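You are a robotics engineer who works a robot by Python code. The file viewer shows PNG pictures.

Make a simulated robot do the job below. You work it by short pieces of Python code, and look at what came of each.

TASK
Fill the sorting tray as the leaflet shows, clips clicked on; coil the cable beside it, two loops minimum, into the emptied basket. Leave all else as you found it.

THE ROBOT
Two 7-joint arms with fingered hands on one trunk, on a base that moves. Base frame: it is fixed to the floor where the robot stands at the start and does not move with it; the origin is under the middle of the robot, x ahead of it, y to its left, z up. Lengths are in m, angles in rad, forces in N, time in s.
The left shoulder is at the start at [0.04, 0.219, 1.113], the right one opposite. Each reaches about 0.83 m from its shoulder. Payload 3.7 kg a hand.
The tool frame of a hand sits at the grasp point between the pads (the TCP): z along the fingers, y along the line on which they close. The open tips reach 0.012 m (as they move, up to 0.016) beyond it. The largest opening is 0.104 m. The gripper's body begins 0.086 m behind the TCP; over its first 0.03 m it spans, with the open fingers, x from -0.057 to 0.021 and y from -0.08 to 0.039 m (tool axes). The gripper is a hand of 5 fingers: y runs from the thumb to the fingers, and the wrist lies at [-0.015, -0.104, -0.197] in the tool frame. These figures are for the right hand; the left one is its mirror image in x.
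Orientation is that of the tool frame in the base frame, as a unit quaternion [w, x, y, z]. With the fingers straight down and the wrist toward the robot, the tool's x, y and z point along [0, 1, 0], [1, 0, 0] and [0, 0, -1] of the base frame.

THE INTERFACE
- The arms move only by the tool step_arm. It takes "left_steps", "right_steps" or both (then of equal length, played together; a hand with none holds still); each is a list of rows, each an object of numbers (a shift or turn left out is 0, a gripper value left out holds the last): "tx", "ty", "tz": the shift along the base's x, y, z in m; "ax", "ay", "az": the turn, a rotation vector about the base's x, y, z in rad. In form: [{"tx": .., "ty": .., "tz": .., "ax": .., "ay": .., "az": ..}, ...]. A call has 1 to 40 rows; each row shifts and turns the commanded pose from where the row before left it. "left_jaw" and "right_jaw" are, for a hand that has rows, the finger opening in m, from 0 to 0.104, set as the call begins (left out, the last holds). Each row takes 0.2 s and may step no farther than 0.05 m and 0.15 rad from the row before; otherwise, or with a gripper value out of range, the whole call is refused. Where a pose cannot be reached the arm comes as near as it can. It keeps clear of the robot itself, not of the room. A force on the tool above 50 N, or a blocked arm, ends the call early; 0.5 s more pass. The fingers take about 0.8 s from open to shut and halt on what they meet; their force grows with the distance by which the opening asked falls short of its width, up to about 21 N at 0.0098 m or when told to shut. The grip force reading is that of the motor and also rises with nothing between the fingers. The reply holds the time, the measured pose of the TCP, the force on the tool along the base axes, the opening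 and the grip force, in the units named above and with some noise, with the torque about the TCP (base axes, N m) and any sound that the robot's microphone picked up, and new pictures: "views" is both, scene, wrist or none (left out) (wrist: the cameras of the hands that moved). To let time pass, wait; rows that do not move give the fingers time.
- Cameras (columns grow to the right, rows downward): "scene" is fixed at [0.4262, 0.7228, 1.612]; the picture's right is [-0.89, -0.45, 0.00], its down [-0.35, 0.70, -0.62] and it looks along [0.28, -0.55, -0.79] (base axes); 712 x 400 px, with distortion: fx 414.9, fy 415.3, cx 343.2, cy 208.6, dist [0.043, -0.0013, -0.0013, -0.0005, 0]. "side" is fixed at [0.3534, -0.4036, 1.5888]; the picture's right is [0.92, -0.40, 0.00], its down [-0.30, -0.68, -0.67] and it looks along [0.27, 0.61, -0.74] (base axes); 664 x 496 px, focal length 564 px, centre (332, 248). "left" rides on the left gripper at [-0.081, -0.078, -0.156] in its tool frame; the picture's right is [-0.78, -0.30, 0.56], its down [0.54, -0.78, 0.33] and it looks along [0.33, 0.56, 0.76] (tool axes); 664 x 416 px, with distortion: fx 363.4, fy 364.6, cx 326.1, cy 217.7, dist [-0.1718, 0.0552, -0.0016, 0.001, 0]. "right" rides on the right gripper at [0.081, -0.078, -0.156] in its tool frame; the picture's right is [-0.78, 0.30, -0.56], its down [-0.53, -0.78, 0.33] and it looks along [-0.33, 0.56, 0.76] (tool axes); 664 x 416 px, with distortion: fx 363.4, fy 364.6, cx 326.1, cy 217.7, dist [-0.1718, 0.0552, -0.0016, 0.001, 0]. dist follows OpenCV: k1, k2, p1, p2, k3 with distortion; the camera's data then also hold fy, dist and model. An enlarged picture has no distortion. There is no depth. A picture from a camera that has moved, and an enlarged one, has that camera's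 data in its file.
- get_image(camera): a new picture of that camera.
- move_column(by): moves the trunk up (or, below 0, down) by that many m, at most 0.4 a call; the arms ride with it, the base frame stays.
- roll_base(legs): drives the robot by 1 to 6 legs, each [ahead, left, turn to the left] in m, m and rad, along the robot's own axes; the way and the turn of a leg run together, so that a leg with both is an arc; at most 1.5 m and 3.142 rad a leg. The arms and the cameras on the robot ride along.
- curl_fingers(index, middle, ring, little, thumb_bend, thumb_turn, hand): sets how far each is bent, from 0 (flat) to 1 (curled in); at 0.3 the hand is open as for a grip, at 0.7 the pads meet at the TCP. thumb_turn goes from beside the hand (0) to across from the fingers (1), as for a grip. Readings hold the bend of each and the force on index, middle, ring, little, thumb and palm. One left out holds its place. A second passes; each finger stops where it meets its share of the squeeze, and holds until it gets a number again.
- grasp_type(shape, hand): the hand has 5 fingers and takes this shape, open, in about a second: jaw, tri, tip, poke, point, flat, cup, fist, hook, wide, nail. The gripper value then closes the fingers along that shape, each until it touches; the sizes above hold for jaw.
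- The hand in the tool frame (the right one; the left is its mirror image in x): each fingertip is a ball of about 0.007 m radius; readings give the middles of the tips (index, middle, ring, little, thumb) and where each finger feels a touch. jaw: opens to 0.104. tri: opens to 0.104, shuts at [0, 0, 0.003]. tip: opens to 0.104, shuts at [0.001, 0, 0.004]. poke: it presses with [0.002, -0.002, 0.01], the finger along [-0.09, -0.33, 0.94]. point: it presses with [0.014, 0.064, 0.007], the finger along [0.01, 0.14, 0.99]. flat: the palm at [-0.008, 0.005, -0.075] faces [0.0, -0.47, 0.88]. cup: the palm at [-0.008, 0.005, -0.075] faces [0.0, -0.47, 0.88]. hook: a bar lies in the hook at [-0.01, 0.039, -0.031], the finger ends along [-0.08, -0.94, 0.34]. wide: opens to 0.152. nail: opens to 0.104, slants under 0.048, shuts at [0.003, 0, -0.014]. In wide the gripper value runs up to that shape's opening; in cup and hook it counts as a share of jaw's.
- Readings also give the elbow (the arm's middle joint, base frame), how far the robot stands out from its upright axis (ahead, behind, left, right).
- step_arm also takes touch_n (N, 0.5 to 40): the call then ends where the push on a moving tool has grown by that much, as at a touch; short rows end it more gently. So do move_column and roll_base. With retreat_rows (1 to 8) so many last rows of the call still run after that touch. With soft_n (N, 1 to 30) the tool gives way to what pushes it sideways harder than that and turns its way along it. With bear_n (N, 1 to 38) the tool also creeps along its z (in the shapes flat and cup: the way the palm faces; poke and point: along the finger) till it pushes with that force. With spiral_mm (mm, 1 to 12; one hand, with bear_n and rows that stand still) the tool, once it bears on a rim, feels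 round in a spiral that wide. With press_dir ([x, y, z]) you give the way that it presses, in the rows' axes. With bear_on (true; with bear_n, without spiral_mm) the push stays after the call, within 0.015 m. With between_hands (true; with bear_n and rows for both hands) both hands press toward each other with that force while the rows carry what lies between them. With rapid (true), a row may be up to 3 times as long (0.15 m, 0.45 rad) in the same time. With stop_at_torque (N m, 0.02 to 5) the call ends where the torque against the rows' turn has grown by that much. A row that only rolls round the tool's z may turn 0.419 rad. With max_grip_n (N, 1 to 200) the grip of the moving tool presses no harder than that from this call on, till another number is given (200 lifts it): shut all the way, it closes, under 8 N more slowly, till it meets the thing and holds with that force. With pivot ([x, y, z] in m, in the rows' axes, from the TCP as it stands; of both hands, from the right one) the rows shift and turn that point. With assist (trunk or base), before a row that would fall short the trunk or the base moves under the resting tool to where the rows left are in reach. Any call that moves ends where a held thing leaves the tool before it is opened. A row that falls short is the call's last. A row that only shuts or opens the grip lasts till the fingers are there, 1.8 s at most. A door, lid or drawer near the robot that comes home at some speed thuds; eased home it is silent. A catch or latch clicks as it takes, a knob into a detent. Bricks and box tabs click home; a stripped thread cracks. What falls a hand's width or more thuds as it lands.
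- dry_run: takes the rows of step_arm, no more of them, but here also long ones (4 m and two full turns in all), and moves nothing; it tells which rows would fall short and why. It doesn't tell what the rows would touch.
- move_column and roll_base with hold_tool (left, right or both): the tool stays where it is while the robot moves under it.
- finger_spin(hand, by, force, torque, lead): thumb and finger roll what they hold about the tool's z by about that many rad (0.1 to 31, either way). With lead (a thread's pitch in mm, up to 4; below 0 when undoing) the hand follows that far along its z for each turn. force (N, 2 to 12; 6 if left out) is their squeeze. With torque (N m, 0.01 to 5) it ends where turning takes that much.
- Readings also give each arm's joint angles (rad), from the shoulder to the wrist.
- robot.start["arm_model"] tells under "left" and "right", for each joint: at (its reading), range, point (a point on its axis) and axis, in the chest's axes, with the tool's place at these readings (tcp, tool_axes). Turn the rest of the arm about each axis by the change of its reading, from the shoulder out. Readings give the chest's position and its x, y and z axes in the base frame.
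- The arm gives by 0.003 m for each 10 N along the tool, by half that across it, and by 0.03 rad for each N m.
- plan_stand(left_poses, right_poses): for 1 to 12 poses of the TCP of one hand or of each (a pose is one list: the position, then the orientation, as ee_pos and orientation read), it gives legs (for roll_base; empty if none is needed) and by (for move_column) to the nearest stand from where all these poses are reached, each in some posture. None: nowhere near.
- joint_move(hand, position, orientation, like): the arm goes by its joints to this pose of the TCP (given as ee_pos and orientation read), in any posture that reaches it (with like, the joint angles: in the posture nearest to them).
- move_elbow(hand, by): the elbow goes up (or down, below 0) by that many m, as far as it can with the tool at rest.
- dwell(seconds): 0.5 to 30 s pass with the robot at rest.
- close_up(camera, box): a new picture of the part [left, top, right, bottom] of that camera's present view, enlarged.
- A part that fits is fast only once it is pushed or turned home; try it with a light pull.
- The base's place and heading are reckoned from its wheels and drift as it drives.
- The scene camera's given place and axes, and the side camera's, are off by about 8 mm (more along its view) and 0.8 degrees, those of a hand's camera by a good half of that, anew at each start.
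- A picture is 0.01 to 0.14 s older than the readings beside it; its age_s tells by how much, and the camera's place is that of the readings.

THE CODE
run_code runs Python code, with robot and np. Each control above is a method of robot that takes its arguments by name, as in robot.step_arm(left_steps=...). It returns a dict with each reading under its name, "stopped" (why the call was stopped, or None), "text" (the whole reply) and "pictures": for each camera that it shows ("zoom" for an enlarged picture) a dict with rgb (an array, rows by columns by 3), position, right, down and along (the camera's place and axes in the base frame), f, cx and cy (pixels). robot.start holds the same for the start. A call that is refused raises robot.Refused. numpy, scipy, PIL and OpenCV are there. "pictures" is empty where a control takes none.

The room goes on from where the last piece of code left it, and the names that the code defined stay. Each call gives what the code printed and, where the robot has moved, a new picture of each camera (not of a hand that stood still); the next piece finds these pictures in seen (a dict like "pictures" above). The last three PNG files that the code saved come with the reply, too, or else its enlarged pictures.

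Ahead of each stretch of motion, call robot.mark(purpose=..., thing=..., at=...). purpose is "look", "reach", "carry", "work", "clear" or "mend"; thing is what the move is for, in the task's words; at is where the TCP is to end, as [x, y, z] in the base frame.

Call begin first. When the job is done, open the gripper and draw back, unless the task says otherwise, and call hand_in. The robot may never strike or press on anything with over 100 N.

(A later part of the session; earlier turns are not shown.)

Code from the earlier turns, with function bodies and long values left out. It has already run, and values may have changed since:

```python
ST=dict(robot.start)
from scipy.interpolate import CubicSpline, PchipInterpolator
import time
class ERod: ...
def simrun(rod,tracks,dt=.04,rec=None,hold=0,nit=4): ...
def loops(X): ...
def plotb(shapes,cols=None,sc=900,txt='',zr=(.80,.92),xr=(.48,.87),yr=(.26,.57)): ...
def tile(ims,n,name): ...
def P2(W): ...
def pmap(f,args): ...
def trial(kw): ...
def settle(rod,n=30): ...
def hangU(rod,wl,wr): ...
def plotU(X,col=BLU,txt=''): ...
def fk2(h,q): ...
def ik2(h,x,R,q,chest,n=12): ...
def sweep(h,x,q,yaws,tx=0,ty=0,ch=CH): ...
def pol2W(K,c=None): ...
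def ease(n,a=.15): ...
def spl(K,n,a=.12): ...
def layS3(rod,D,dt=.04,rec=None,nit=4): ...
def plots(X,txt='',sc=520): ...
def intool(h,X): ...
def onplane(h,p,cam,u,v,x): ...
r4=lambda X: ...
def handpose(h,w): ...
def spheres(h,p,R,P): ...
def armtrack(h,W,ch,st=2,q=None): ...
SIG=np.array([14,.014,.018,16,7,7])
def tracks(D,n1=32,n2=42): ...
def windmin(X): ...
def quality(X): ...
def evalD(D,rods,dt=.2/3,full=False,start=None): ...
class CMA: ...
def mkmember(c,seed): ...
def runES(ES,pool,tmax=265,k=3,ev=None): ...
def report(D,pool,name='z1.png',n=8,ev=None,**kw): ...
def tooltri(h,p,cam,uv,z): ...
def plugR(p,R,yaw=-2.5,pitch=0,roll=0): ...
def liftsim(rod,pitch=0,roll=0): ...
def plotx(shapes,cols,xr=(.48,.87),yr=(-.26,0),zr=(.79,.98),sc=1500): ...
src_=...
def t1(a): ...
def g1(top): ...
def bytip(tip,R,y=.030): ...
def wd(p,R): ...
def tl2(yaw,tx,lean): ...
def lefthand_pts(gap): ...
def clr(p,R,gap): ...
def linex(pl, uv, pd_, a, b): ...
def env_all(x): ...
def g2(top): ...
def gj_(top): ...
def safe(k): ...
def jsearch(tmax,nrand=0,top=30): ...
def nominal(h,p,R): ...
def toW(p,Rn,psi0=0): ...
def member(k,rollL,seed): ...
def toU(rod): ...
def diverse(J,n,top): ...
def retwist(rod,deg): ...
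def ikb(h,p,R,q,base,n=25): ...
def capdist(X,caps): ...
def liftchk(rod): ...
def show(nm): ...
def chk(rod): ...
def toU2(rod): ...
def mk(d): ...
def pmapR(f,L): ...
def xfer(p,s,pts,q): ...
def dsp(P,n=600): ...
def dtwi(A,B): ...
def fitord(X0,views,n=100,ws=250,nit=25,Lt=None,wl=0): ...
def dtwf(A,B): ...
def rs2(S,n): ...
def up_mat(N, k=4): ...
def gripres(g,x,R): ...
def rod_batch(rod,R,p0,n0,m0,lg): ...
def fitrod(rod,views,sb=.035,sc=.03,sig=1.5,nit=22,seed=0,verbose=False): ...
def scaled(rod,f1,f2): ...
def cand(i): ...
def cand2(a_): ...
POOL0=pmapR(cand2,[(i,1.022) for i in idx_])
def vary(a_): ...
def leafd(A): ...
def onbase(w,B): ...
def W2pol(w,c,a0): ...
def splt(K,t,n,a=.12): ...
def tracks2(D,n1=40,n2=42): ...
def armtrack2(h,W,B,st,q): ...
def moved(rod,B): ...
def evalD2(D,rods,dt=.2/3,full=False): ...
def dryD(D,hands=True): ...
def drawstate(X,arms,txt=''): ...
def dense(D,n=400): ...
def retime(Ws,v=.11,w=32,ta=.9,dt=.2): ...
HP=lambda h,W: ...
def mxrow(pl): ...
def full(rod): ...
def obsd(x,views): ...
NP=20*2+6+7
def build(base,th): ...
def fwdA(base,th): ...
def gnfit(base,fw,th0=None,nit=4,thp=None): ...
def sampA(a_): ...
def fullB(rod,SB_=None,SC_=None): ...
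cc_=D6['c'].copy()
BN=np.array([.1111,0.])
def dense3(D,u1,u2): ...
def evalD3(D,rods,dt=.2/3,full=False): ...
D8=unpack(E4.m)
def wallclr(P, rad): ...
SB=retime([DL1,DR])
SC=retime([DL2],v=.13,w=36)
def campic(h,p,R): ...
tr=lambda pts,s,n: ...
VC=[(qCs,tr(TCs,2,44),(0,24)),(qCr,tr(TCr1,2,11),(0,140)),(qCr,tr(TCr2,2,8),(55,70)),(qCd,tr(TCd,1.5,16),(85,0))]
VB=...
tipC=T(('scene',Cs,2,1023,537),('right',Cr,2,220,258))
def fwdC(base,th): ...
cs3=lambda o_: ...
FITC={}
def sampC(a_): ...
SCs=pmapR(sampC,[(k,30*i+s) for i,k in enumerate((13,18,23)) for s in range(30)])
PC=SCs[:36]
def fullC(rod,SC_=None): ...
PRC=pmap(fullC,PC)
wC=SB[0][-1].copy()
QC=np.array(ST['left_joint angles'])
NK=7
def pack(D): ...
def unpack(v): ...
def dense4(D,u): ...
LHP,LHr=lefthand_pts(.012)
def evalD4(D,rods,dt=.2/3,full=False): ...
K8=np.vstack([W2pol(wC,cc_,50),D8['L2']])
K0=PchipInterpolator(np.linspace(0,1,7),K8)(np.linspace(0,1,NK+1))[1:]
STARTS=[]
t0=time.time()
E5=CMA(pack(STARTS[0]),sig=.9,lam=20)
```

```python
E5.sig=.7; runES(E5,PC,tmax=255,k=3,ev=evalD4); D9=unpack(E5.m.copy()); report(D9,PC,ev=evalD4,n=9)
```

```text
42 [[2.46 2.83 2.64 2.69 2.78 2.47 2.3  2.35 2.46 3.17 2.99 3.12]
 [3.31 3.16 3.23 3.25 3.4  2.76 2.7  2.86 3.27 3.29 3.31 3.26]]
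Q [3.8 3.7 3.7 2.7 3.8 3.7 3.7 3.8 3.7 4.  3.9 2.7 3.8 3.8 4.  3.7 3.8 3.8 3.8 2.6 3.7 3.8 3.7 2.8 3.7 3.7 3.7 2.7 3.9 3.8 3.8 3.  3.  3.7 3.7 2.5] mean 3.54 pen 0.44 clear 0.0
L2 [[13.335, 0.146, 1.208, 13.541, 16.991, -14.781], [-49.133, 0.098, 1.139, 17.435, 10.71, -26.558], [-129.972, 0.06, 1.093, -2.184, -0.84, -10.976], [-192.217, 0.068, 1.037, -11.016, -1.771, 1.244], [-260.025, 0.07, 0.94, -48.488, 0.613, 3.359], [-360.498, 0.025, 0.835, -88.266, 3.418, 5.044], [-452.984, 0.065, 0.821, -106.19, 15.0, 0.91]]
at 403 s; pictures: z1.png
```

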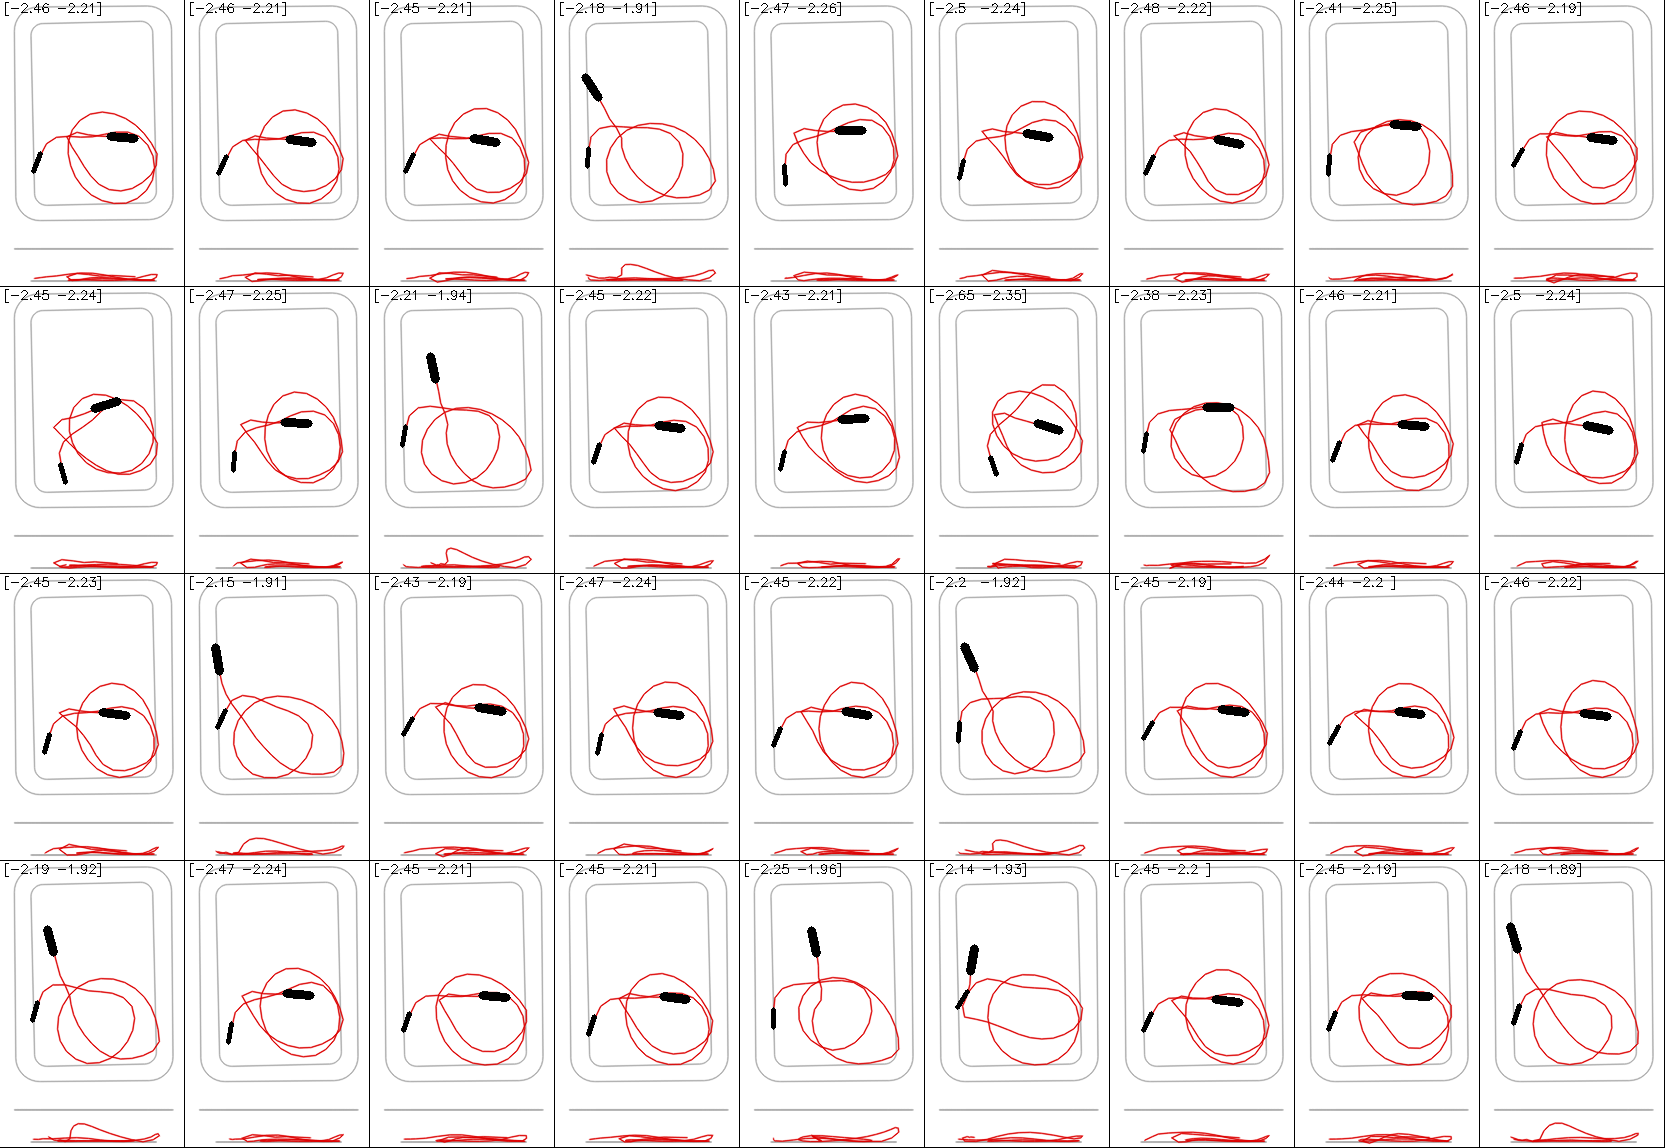

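```python
PC=pmapR(sampC,[(r_.th[0],s) for r_,s in []]) if False else PC
for i,r_ in enumerate(PC):
    g=np.random.default_rng(100+i); k,t=r_.th; ky0=POOL0[k].ky*np.exp(t[48]*.35)
    r_.ky=ky0*(1 if i<3 else np.exp(g.uniform(-.1,.45)))
    if i%12==7: r_.ky=100.
print(np.round([r_.ky for r_ in PC]))
def reknot(D,n):
    K=np.vstack([W2pol(wC,cc_,50),D['L2']]); return dict(L2=PchipInterpolator(np.linspace(0,1,len(K)),K)(np.linspace(0,1,n+1))[1:])
report(D9,PC,ev=evalD4,n=9)
E6=CMA(pack(reknot(STARTS[0],8)),sig=.8,lam=20); E7=CMA(pack(reknot(D9,8)),sig=.7,lam=20); runES(E6,PC,tmax=250,k=3,ev=evalD4)
```

```text
[ 13.  14.  14.  13.  16.  20.  22. 100.  20.  17.  19.  13.  13.  15.  20.  19.  13.  19.  18. 100.  17.  16.  20.  18.  18.  20.  12.  12.  18.  15.  15.
 100.  13.  22.  19.  17.]
Q [3.8 3.7 3.7 3.8 3.7 2.8 3.8 3.8 3.5 2.9 2.7 3.8 3.7 3.8 3.9 3.7 3.8 3.4 2.4 2.6 2.1 3.8 2.3 3.7 3.8 2.2 3.7 3.7 3.9 3.7 3.8 3.  3.2 2.4 1.9 2.8] mean 3.31 pen 0.44 clear 0.0
L2 [[13.335, 0.146, 1.208, 13.541, 16.991, -14.781], [-49.133, 0.098, 1.139, 17.435, 10.71, -26.558], [-129.972, 0.06, 1.093, -2.184, -0.84, -10.976], [-192.217, 0.068, 1.037, -11.016, -1.771, 1.244], [-260.025, 0.07, 0.94, -48.488, 0.613, 3.359], [-360.498, 0.025, 0.835, -88.266, 3.418, 5.044], [-452.984, 0.065, 0.821, -106.19, 15.0, 0.91]]
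14 [[1.3  1.95 2.09 2.52 1.66 2.01 1.21 1.55 1.87 1.64 1.3  1.22]
 [2.46 2.64 2.72 3.2  2.49 2.87 2.51 2.12 2.77 3.06 2.5  2.03]]
at 403 s; pictures: z1.png
```

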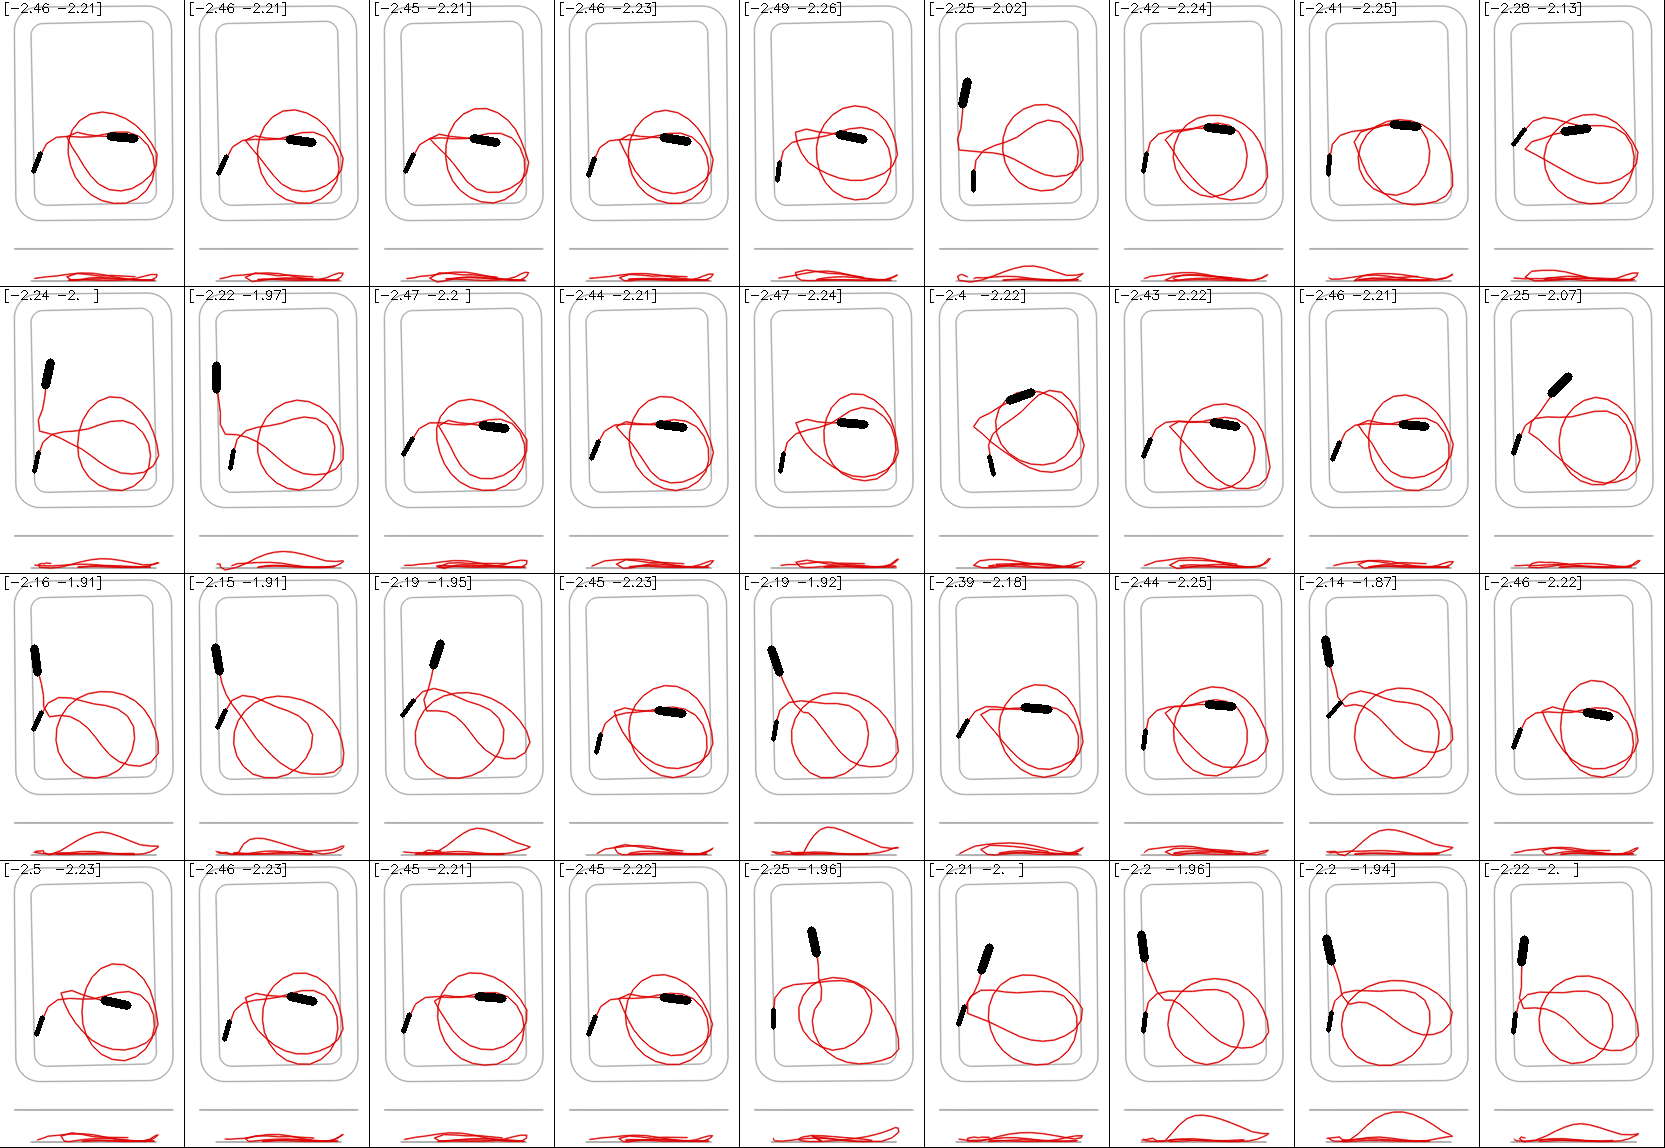

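```python
runES(E6,PC,tmax=280,k=3,ev=evalD4)
```

```text
30 [[1.77 2.3  1.84 2.27 2.1  2.53 1.38 1.4  2.18 2.72 2.41 1.2 ]
 [2.79 3.1  2.46 2.96 2.92 3.03 2.05 2.07 2.58 3.23 2.95 1.64]]
at 403 s; pictures: none, as the robot has not moved
```

```python
E6.sig=.65; runES(E6,PC,tmax=260,k=3,ev=evalD4); report(unpack(E6.m.copy()),PC,ev=evalD4,n=9)
```

```text
45 [[2.44 2.67 2.37 2.52 1.69 2.12 2.21 2.74 2.72 2.22 2.39 2.06]
 [2.99 3.   2.92 3.04 2.23 2.75 2.64 3.29 3.09 2.45 3.13 2.8 ]]
Q [3.7 3.7 3.8 3.5 4.1 3.8 3.5 2.6 2.2 4.  3.7 3.7 3.8 3.7 4.2 3.6 3.7 3.8 3.5 1.9 3.7 3.8 3.7 3.8 3.5 3.7 3.8 3.8 3.8 3.7 3.8 2.7 3.7 2.8 2.1 3.7] mean 3.52 pen 0.6 clear 0.0
L2 [[9.949, 0.16, 1.222, 57.889, 21.725, -25.544], [-55.619, 0.086, 1.154, 28.113, 23.786, -18.849], [-107.126, 0.074, 1.092, 8.574, 9.007, -28.1], [-164.641, 0.095, 1.059, -15.329, 6.912, 13.579], [-208.515, 0.075, 0.962, -41.645, -4.456, 15.39], [-294.399, 0.041, 0.895, -112.925, -0.274, 25.852], [-371.355, 0.018, 0.835, -100.762, 11.235, 10.812], [-474.461, 0.085, 0.84, -111.9, 15.0, 10.375]]
at 403 s; pictures: z1.png
```

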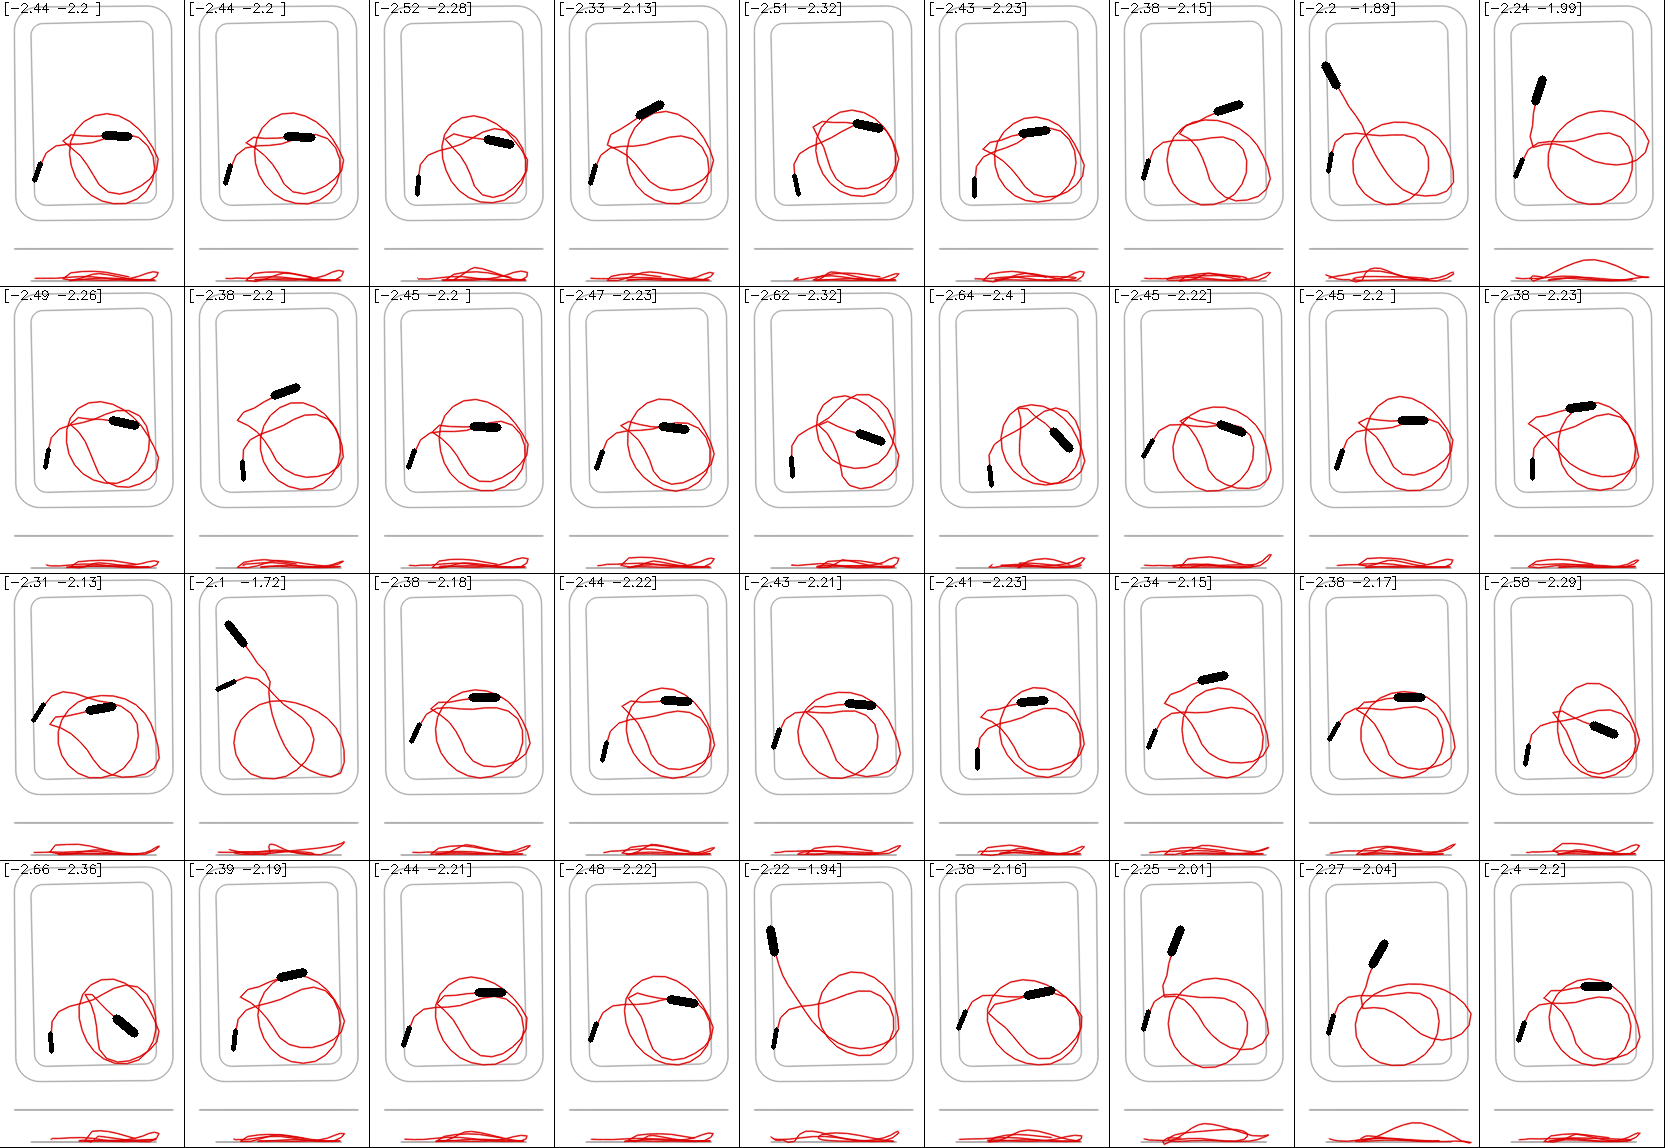

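```python
runES(E7,PC,tmax=280,k=3,ev=evalD4)
```

```text
16 [[2.67 2.4  2.51 2.53 2.88 2.96 2.55 2.66 2.35 2.62 2.31 2.6 ]
 [3.19 2.9  3.18 3.12 3.12 3.21 3.19 3.29 3.06 3.09 2.9  3.04]]
at 403 s; pictures: none, as the robot has not moved
```

```python
E7.sig=.6; runES(E7,PC,tmax=260,k=3,ev=evalD4); report(unpack(E7.m.copy()),PC,ev=evalD4,n=9)
```

```text
30 [[2.54 2.68 2.82 2.45 2.88 2.7  2.65 2.8  2.6  2.55 2.54 2.99]
 [2.88 3.05 3.01 2.89 3.16 3.13 3.15 3.12 3.03 3.02 3.16 3.14]]
Q [3.7 3.7 3.7 3.7 3.9 3.8 2.7 2.7 2.3 3.9 3.9 3.7 3.7 3.8 3.8 3.8 3.3 3.2 2.7 2.7 2.4 3.9 2.9 3.8 2.7 2.5 3.7 3.8 4.  3.8 3.8 3.8 3.3 2.6 2.6 2.6] mean 3.36 pen 0.52 clear 0.0
L2 [[16.71, 0.146, 1.203, 25.541, 22.371, -18.267], [-36.592, 0.129, 1.137, 18.173, 24.664, -14.578], [-83.679, 0.07, 1.109, 12.661, 5.364, -20.302], [-180.935, 0.056, 1.059, -6.062, -12.539, 2.854], [-208.886, 0.08, 0.969, -44.083, -12.739, -4.75], [-264.121, 0.064, 0.908, -63.803, 0.85, -4.784], [-369.969, 0.024, 0.835, -92.169, 8.445, 8.056], [-463.901, 0.051, 0.821, -112.786, 15.0, 4.559]]
at 403 s; pictures: z1.png
```

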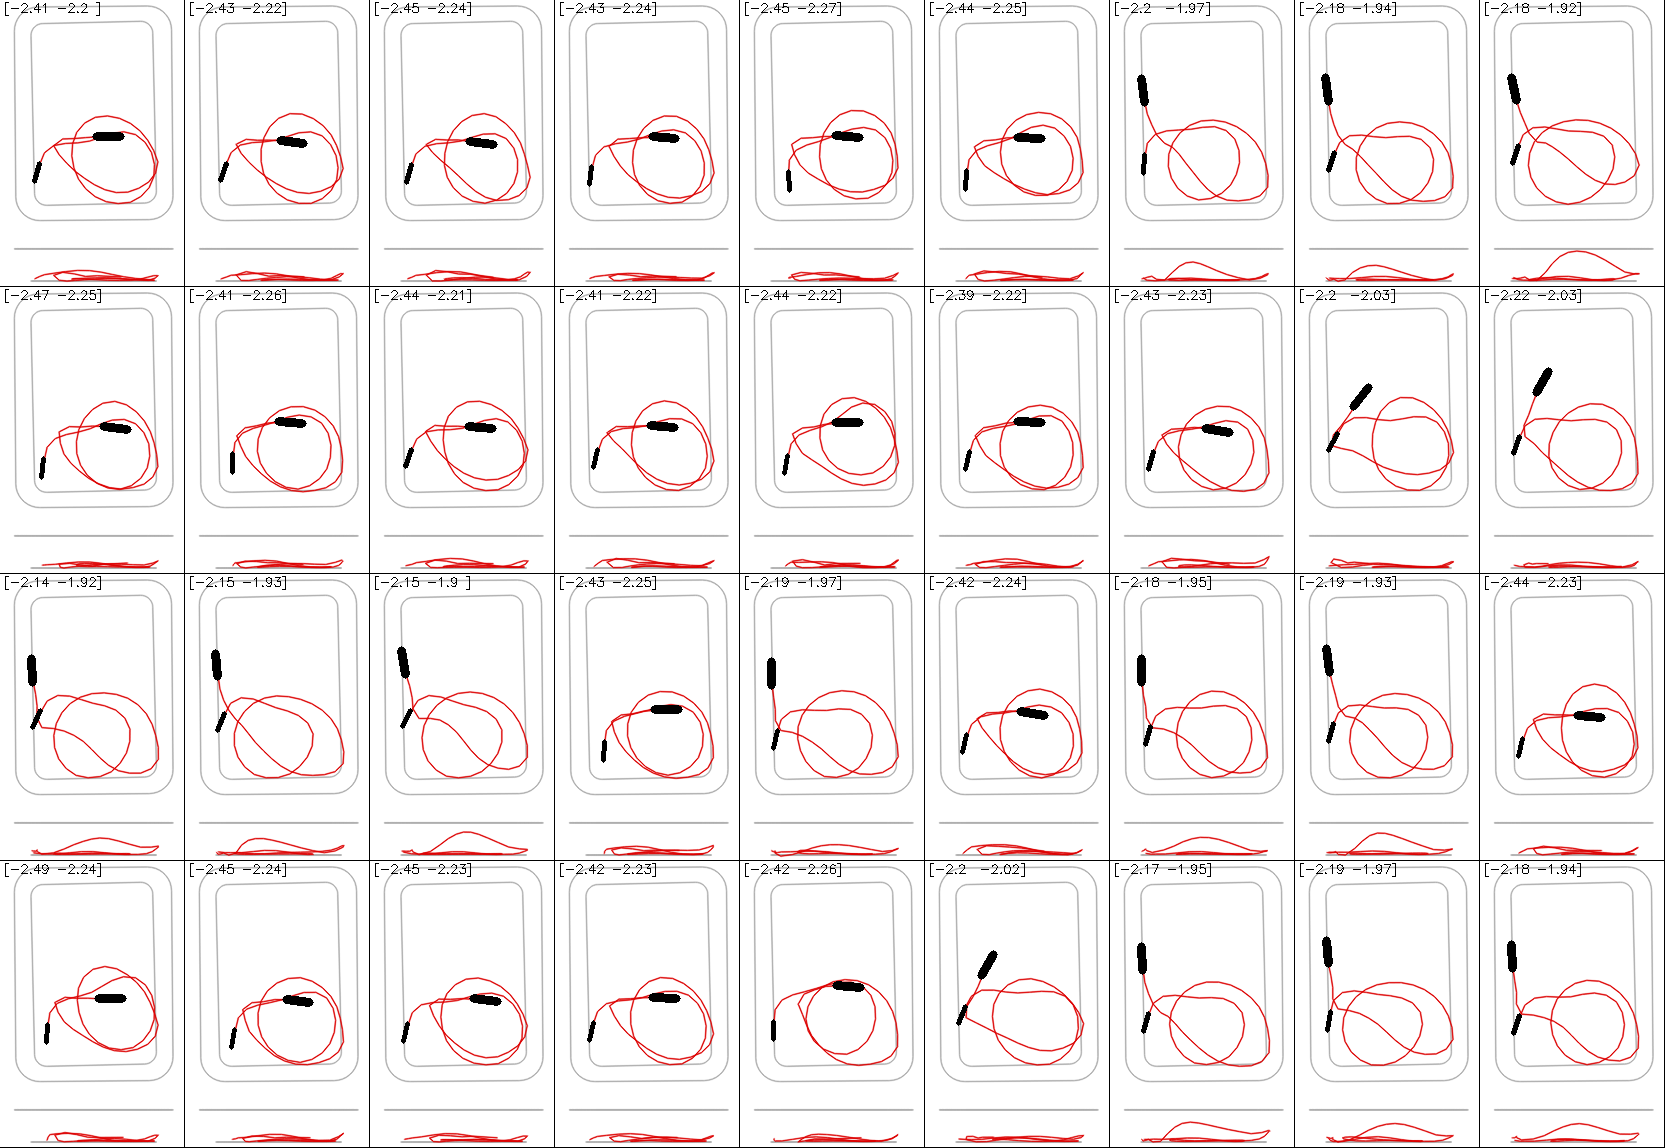

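```python
D10=unpack(E6.m.copy())
def held(rod,D):
    rod=rod.clone(); o=simrun(rod,{'L':P2(dense4(D,ease(48,.1)))},dt=.2/3,rec=4,hold=6); return rod,o
ims=[]
for i in (0,8,20,19):
    rod,o_=held(PC[i],D10); el=(rod.Om-rod.O0)/rod.lv[:,None]; print(i,'twist',np.round(el[2::4,2],1),'\n   bend',np.round(np.hypot(el[2::4,0],el[2::4,1])),'f',np.round(rod.grips['L'].get('f',0),3))
    row=[plotb([x],sc=520,zr=(.8,.95)) for x in o_[4:12:2]]+[plotb([rod.x],sc=520,zr=(.8,.95),txt='held')]; rod.grips.pop('L')
    for j in range(1,26):
        rod.step(.04)
        if j in (2,4,6,10,25): row.append(plotb([rod.x],sc=520,zr=(.8,.95),txt=str(j)))
    ims+=row
tile(ims,10,'z1.png')
rod=PC[0]; el=(rod.Om-rod.O0)/rod.lv[:,None]; print('now twist',np.round(el[2::4,2],1)); print('rest bend',np.round(np.hypot(rod.O0[:,0],rod.O0[:,1])/rod.lv)); print('dir',np.round(np.degrees(np.arctan2(rod.O0[:,1],rod.O0[:,0]))))
```

```text
0 twist [ 0.9  0.9  1.3  2.1  1.3 -0.4 -0.8  0.7  2.   2.1  3.2  5.7  1. ] 
   bend [ 3.  3.  7.  5.  3. 10. 12.  9.  5.  9. 13.  8.  9.] f [0.887 0.722 0.764]
8 twist [ 0.6  0.8  0.9  1.9  1.4 -0.3 -0.4  0.3  2.   2.1  3.7  6.1  1.8] 
   bend [ 3.  2.  7.  5.  2. 12. 18. 12.  3. 10. 18. 16. 14.] f [0.893 0.887 0.846]
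20 twist [ 0.7  0.8  1.6  2.3  2.   0.7 -0.1  0.4  2.5  2.1  2.5  4.4  0.7] 
   bend [ 3.  2.  7.  4.  2. 12. 17. 12.  4.  8. 16. 13.  9.] f [1.263 0.741 0.801]
19 twist [ 0.7  1.9  2.8  3.1  2.3  0.7 -0.   0.5  5.9 10.6  9.7  2.7  1.8] 
   bend [ 4.  2.  8.  3.  5. 12. 15. 13. 12. 11. 20. 22.  6.] f [ 0.678 -0.072  0.706]
now twist [ 0.2  0.9  1.3  0.5 -2.5 -4.3 -4.6 -4.1 -4.5 -3.  -3.1 -3.  -1.2]
rest bend [ 5. 25. 23.  6. 10. 14.  3. 12. 21. 21. 11. 10.  8. 11. 13. 13. 18. 11. 11. 10.  7.  6.  3.  4.  2.  2.  5.  4.  3.  2.  1.  4. 10. 15. 35. 23. 18.  3.  6.
  3.  2.  5. 10.  7. 14. 18. 33. 19. 10.  5.  6.]
dir [ -63.  -60.  -70.  -41.   66.   78.   -6.  -81.  -84.  -83.  -71.  -72.  -75.  -82.  -88.  -93.  -95.  -92.  -85. -102. -119. -128. -167. -168.  164.   64.
   62.   69.   74.   51.  -46.  -50.  -11.  -27.  -86. -131.  178.  177. -160. -139.  -16.   20.    6.   -4.    4.  -11.  135.  138.  -60.  136.  145.]
at 403 s; pictures: z1.png
```

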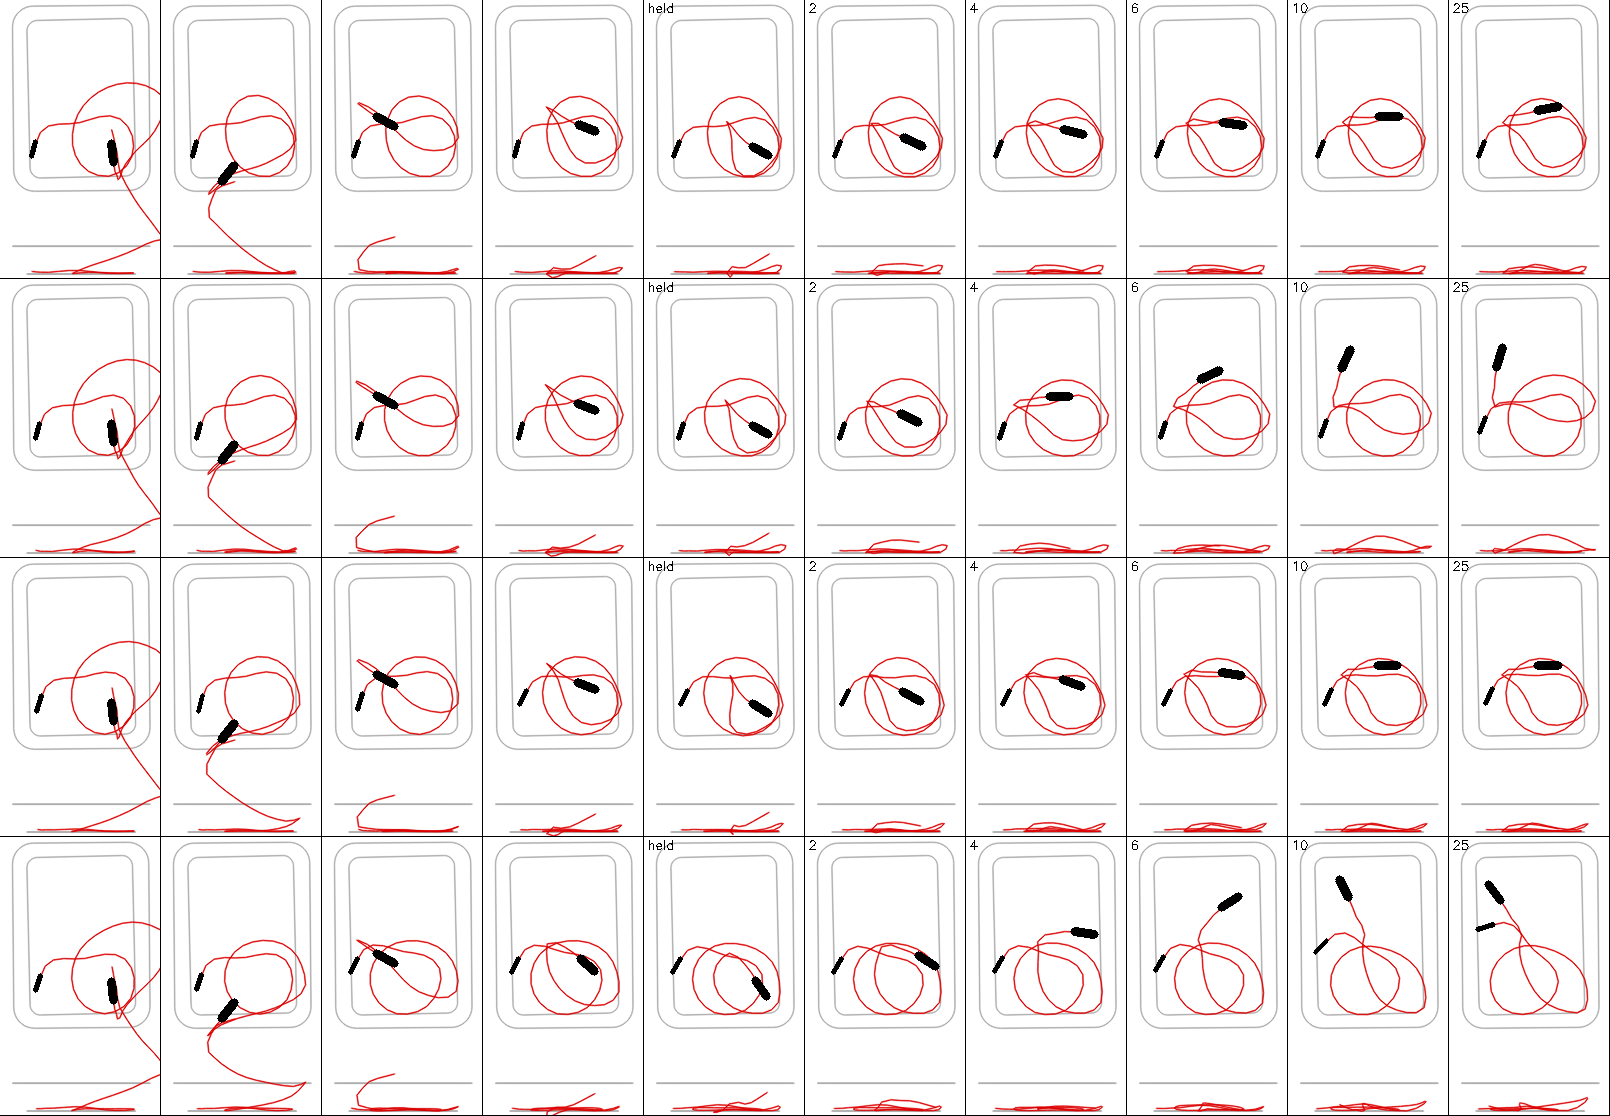

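```python
S2=src_.replace('kn=150.','kn=500.').replace('G=np.maximum(G,-.002)','G=np.maximum(G,-.005)').replace('cg=np.maximum(cg,-.001)','cg=np.maximum(cg,-.0025)'); print(S2!=src_, S2.count('500.'),S2.count('-.005'),S2.count('-.0025'))
import textwrap
step_old=ERod.step; ns_={}; exec(textwrap.dedent(S2) if S2.startswith(' ') else S2,globals(),ns_); print(ns_.keys()); ERod.step=ns_['step']
def rs_(r_): r_=r_.clone(); settle(r_,10); return r_
PC2=pmapR(rs_,PC); print(np.round([np.abs(a_.x-b_.x).max()*1000 for a_,b_ in zip(PC,PC2)],1))
ARMW=1.5; BN4=BN.copy()
def evalD4(D,rods,dt=.2/3,full=False):
    WL2=dense4(D,ease(48,.1)); AL2,pen=armtrack2('left',WL2,BN4,3,QC); pen*=ARMW
    cl=0
    for w in WL2[26::2]:
        p,R=handpose('left',w); P_=p+LHP@R.T
        if P_[:,2].min()<.9: cl=max(cl,(.009-wallclr(P_,LHr)).max(),(.8145-(P_[:,2]-LHr)).max())
    pen+=cl*25+np.abs(np.diff(WL2[:,:3],2,axis=0)).sum()*1.+np.abs(np.diff(WL2[:,3:],2,axis=0)).sum()*.002
    Q=[]; outs=[]
    for rod in rods:
        rod=rod.clone(); o2=[rod.x.copy()]+simrun(rod,{'L':P2(WL2)},dt=dt,rec=1,hold=4); rod.grips.pop('L')
        for j in range(20): rod.step(.04)
        for j in range(8): rod.step(.08)
        b_=np.hypot(rod.O0[:,0],rod.O0[:,1]); c=max((b_[1:]+b_[:-1]).max()-1.35,0)*1.2
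        for k,_,_,A in AL2:
            X=o2[k][:-9]; X=X[X[:,2]>.826]
            if len(X): c+=max(.015-(np.linalg.norm(X[:,None]-A[None,:,:3],axis=2)-A[:,3]).min(),0)*5
        Q.append(quality(rod.x)-c); outs.append((None,o2,rod.x.copy(),c))
    return (np.array(Q),pen,outs,AL2) if full else (np.array(Q),pen)
ARMW=0; t0=time.time()
for nm,D0_ in (('S0',STARTS[0]),('D9',D9),('D10',D10)):
  for dpsi,droll in ((0,0),(-40,0),(-80,0),(0,25),(0,-25),(40,0)):
    K=D0_['L2'].copy(); n=len(K); K[:,3]+=dpsi*np.linspace(0,1,n+1)[1:]; K[:,5]+=droll*np.linspace(0,1,n+1)[1:]
    o_=pmap(lambda r_:evalD4(dict(L2=K),[r_]),PC2[:12]); print(nm,dpsi,droll,np.round([a_[0][0] for a_ in o_],1),np.mean([a_[0][0] for a_ in o_]).round(2))
print(time.time()-t0)
```

```text
True 1 1 1
dict_keys(['step'])
[ 8.4  3.2  5.1 11.8  3.   1.2  1.1  4.9  6.   3.4  1.5  2.7  2.1  1.7  2.5  1.3  7.9  1.4  1.9  9.7  6.3  2.   1.1  2.   3.7  7.2  1.6  1.7  2.5 26.3  4.9
  2.5 36.4  2.5 23.2  2.7]
S0 0 0 [2.2 2.6 2.7 2.1 2.4 3.2 2.1 2.  2.1 2.4 2.5 2.8] 2.42
S0 -40 0 [1.8 2.5 2.6 2.3 2.3 2.2 1.6 2.1 1.  1.8 3.7 2.8] 2.24
S0 -80 0 [ 1.   1.   1.   1.9  3.2  0.5 -0.7 -2.5 -1.9  2.5  1.4  2.7] 0.84
S0 0 25 [ 1.4  2.2  2.4  1.9  1.9  1.2  1.9  1.8 -0.5  2.2  2.2  2.3] 1.74
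S0 0 -25 [2.3 2.5 2.9 3.5 3.1 2.2 2.1 2.2 2.3 2.5 2.6 3. ] 2.59
S0 40 0 [0.9 1.  2.4 2.6 3.1 1.5 2.8 2.2 0.6 2.8 2.9 2.5] 2.1
D9 0 0 [2.5 2.3 2.4 2.1 2.5 2.2 2.1 2.5 1.7 3.3 2.5 2.3] 2.35
D9 -40 0 [2.  2.2 1.5 2.1 3.3 1.7 1.8 3.9 2.7 2.  1.6 2.5] 2.28
D9 -80 0 [1.7 1.8 2.  2.  2.  1.1 1.8 2.5 1.3 2.  1.3 2.2] 1.8
D9 0 25 [1.7 1.5 1.7 1.8 2.2 2.  1.8 2.4 1.7 2.  3.4 1.9] 2.02
D9 0 -25 [3.1 3.  2.3 2.6 3.4 2.6 2.6 2.7 2.5 2.8 3.7 2.6] 2.82
D9 40 0 [1.7 1.9 2.1 2.2 2.3 0.5 2.6 3.1 2.  3.4 2.4 2.4] 2.22
D10 0 0 [1.8 1.1 1.9 1.8 2.7 2.2 2.2 2.3 1.9 1.9 2.3 1.4] 1.96
D10 -40 0 [1.7 1.7 1.8 1.8 2.8 2.2 1.8 1.8 1.3 1.8 2.2 1.8] 1.9
D10 -80 0 [2.  1.9 2.1 1.9 2.6 2.6 2.2 1.8 2.  2.3 2.3 2. ] 2.14
D10 0 25 [ 2.   0.4  1.9  2.1  2.9  0.5  2.   0.8 -0.3  2.2  2.1  1.9] 1.55
D10 0 -25 [1.8 1.8 1.8 2.1 2.5 2.2 1.8 2.4 2.3 2.  2.3 1.8] 2.07
D10 40 0 [1.7 1.4 1.5 2.1 2.9 1.5 2.2 2.9 2.2 2.6 2.  1.9] 2.08
60.793288707733154
at 403 s; pictures: none, as the robot has not moved
```

```python
S3=src_.replace('kn=150.','kn=KN_[0]; nit=KN_[1]').replace('G=np.maximum(G,-.002)','G=np.maximum(G,-.008)').replace('cg=np.maximum(cg,-.001)','cg=np.maximum(cg,-.003)')
ns_={}; exec(S3,globals(),ns_); ERod.step=ns_['step']; KN_=[150.,4]
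def test(r_,D,dt):
    rod=r_.clone(); x0=rod.x.copy()
    for j in range(25): rod.step(.04)
    dr=np.abs(rod.x-x0).max(); simrun(rod,{'L':P2(dense4(D,ease(48,.1)))},dt=dt,hold=6); xh=rod.x.copy(); rod.grips.pop('L')
    for j in range(int(1.6/min(dt,.04))): rod.step(min(dt,.04))
    return dr,xh,rod.x.copy()
ims=[]
for kn,nit,dt in ((150,4,.2/3),(150,10,.04),(500,4,.2/3),(500,12,.04),(300,12,.02)):
    KN_[:]=[float(kn),nit]; t0=time.time(); o_=pmap(lambda r_:test(r_,STARTS[0],dt),PC[:8]); print(kn,nit,dt,round(time.time()-t0,1),np.round([a_[0]*1000 for a_ in o_],1),np.round([quality(a_[2]) for a_ in o_],1))
    ims+=[plotb([a_[1],a_[2]],txt=str(np.round(loops(a_[2])[:2],2)),sc=600,zr=(.8,.89)) for a_ in o_]
tile(ims,8,'z1.png')
```

```text
Traceback (most recent call last):
  File "code316", line 2, in <module>
    ns_={}; exec(S3,globals(),ns_); ERod.step=ns_['step']; KN_=[150.,4]
            ~~~~^^^^^^^^^^^^^^^^^^
  File "<string>", line 1
    def step(s,dt,poses={},nit=4):
IndentationError: unexpected indent
at 403 s; pictures: none, as the robot has not moved
```

```python
ns_={}; exec(textwrap.dedent(S3),globals(),ns_); ERod.step=ns_['step']; KN_=[150.,4]
def test(r_,D,dt):
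    rod=r_.clone(); x0=rod.x.copy()
    for j in range(25): rod.step(.04)
    dr=np.abs(rod.x-x0).max(); simrun(rod,{'L':P2(dense4(D,ease(48,.1)))},dt=dt,hold=6); xh=rod.x.copy(); rod.grips.pop('L')
    for j in range(int(1.6/min(dt,.04))): rod.step(min(dt,.04))
    return dr,xh,rod.x.copy()
ims=[]
for kn,nit,dt in ((150,4,.2/3),(150,10,.04),(500,4,.2/3),(500,12,.04),(300,12,.02)):
    KN_[:]=[float(kn),nit]; t0=time.time(); o_=pmap(lambda r_:test(r_,STARTS[0],dt),PC[:8]); print(kn,nit,dt,round(time.time()-t0,1),np.round([a_[0]*1000 for a_ in o_],1),np.round([quality(a_[2]) for a_ in o_],1))
    ims+=[plotb([a_[1],a_[2]],txt=str(np.round(loops(a_[2])[:2],2)),sc=600,zr=(.8,.89)) for a_ in o_]
tile(ims,8,'z1.png')
```

```text
150 4 0.06666666666666667 2.5 [30.2  0.   0.5 41.8  1.1  0.   0.   0. ] [2.8 3.7 3.2 1.8 2.9 3.1 2.3 2.2]
150 10 0.04 3.9 [30.   0.   0.5 40.8  1.1  0.   0.   0. ] [2.8 3.7 3.  1.7 2.3 2.4 2.2 1.5]
500 4 0.06666666666666667 2.5 [32.   3.6  6.7 44.1  2.8  1.8  1.1  4.1] [3.  3.1 3.5 2.6 3.2 2.9 2.1 1.8]
500 12 0.04 4.2 [31.   3.2  5.2 43.6  2.8  1.1  1.   3.4] [2.5 3.1 3.3 1.4 3.  2.8 1.3 1.2]
300 12 0.02 5.5 [30.9  3.6  3.9 42.9  2.3  0.8  0.5  1. ] [1.7 2.3 2.7 2.3 2.  1.8 1.3 1.4]
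at 403 s; pictures: z1.png
```

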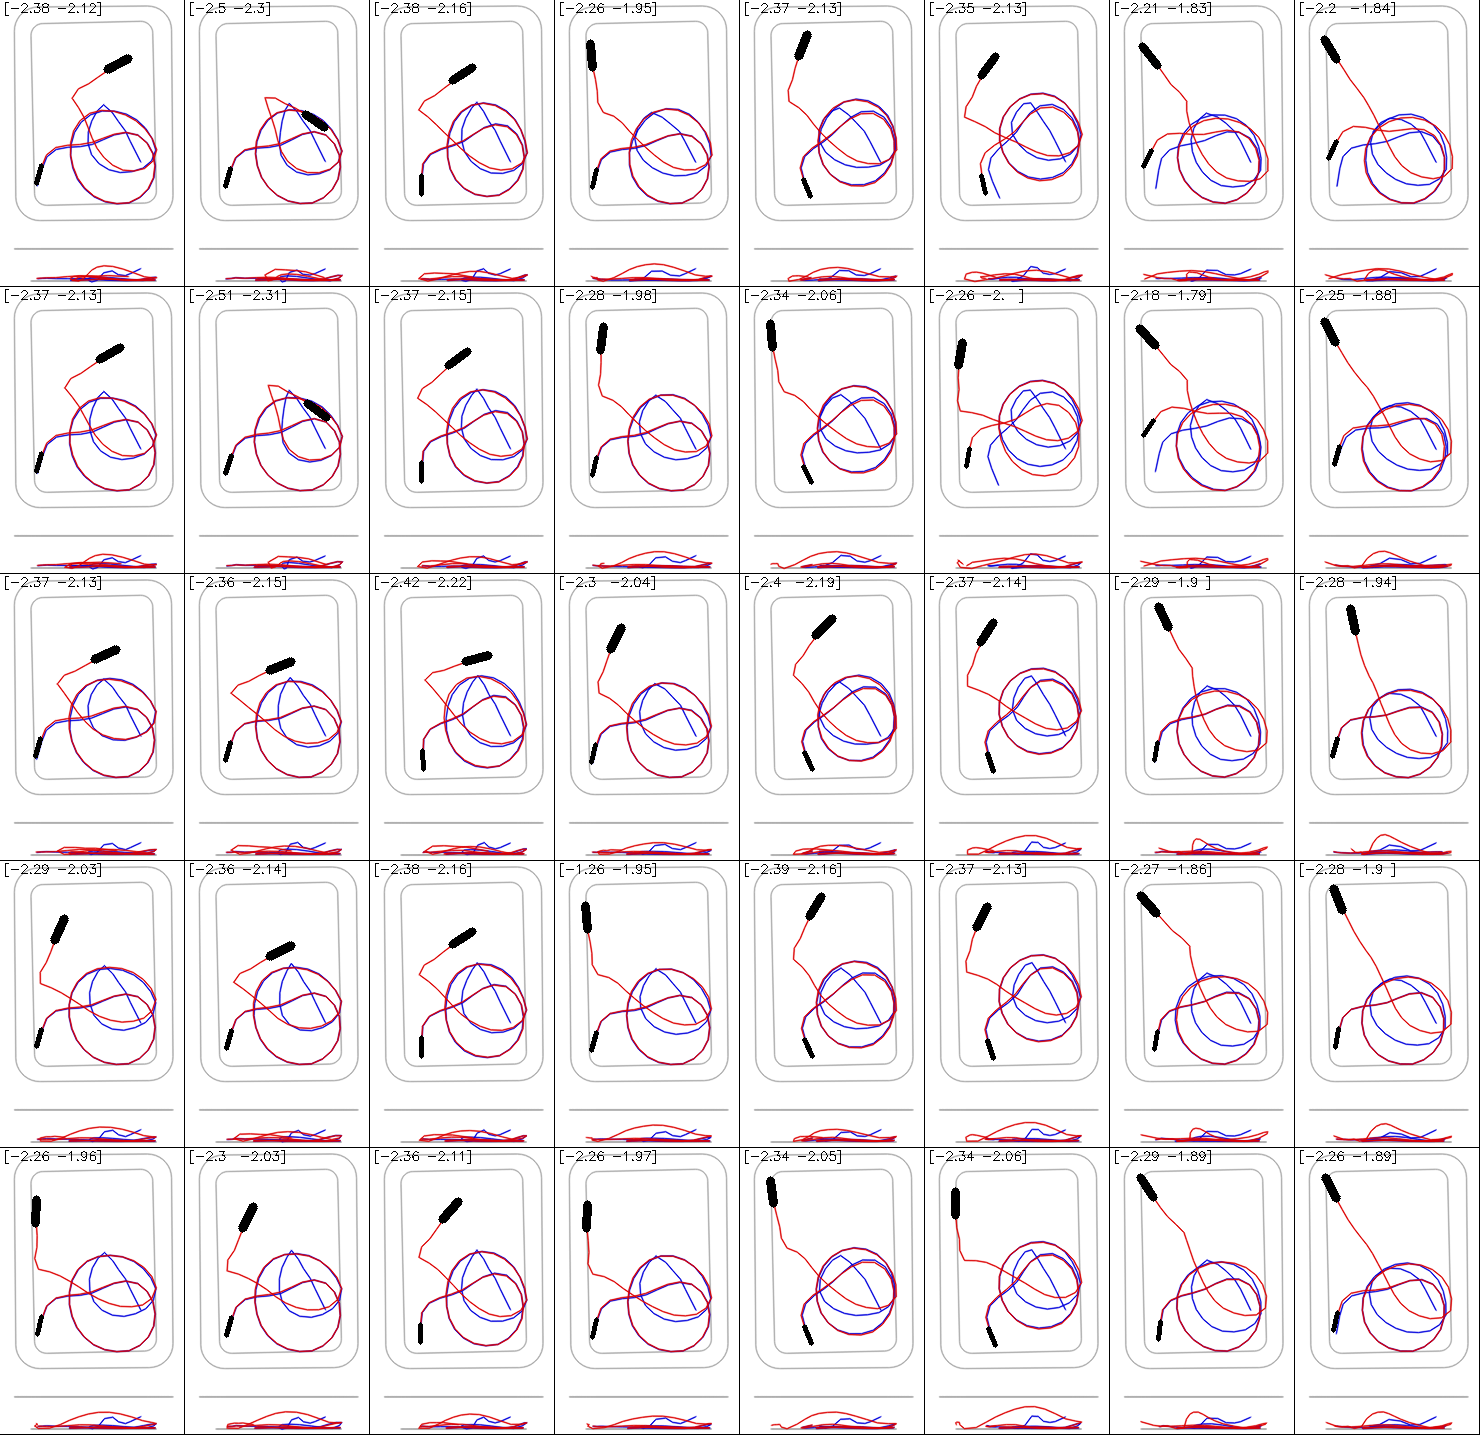

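```python
KN_[:]=[300.,6]
def fwdC(base,th):
    th=th.copy(); dm=th[52]; th[52]=0; r_,o_=fwdA(base,th); simrun(r_,{'L':P2(SB[0]),'R':P2(SB[1])},dt=.05); settle(r_,8); oB=obsd(r_.x,VB); r_.grips.pop('R'); d_=r_.damp; r_.damp=2.5*np.exp(np.clip(dm,-2,2))
    for j in range(16): r_.step(.025)
    r_.damp=2
    for j in range(22): r_.step(.08)
    r_.damp=d_; oC=np.r_[obsd(r_.x,VC),(r_.x[0]-tipC[0])*700]; rob=lambda z:np.sign(z)*np.sqrt(2*4*(np.sqrt(1+z*z/4)-1))
    return r_,np.r_[o_*.7,rob(oB/3),rob(oC/4)]
def rep(k,th,r0):
    rr=fwdC(POOL0[k],th)[0]; print(k,cs3(r0),round((th**2).sum()),'Lg',round(rr.Lg,3),'gj',round(rr.gj,2),'ky',round(rr.ky,1),'mu',round(rr.mu,2),'hard',round(rr.hard,2),np.round(th[46:],1),round(time.time()-t0))
t0=time.time(); FITD={}
for k in (13,23):
    th,r0,H=gnfit(POOL0[k],fwdC,FITC[k][0],nit=5); FITD[k]=(th,H); rep(k,th,r0)
    if time.time()-t0>150: break
```

```text
13 (53, 6, 63) 43 Lg 0.12 gj 1.05 ky 14.7 mu 0.56 hard 0.25 [-0.3  0.8  1.1 -1.1  0.4  1.4  1.6] 114
23 (43, 6, 77) 39 Lg 0.122 gj 1.69 ky 14.3 mu 0.5 hard 0.18 [-0.3  1.8  1.2 -1.3  0.5  0.8  0.1] 226
at 403 s; pictures: none, as the robot has not moved
```

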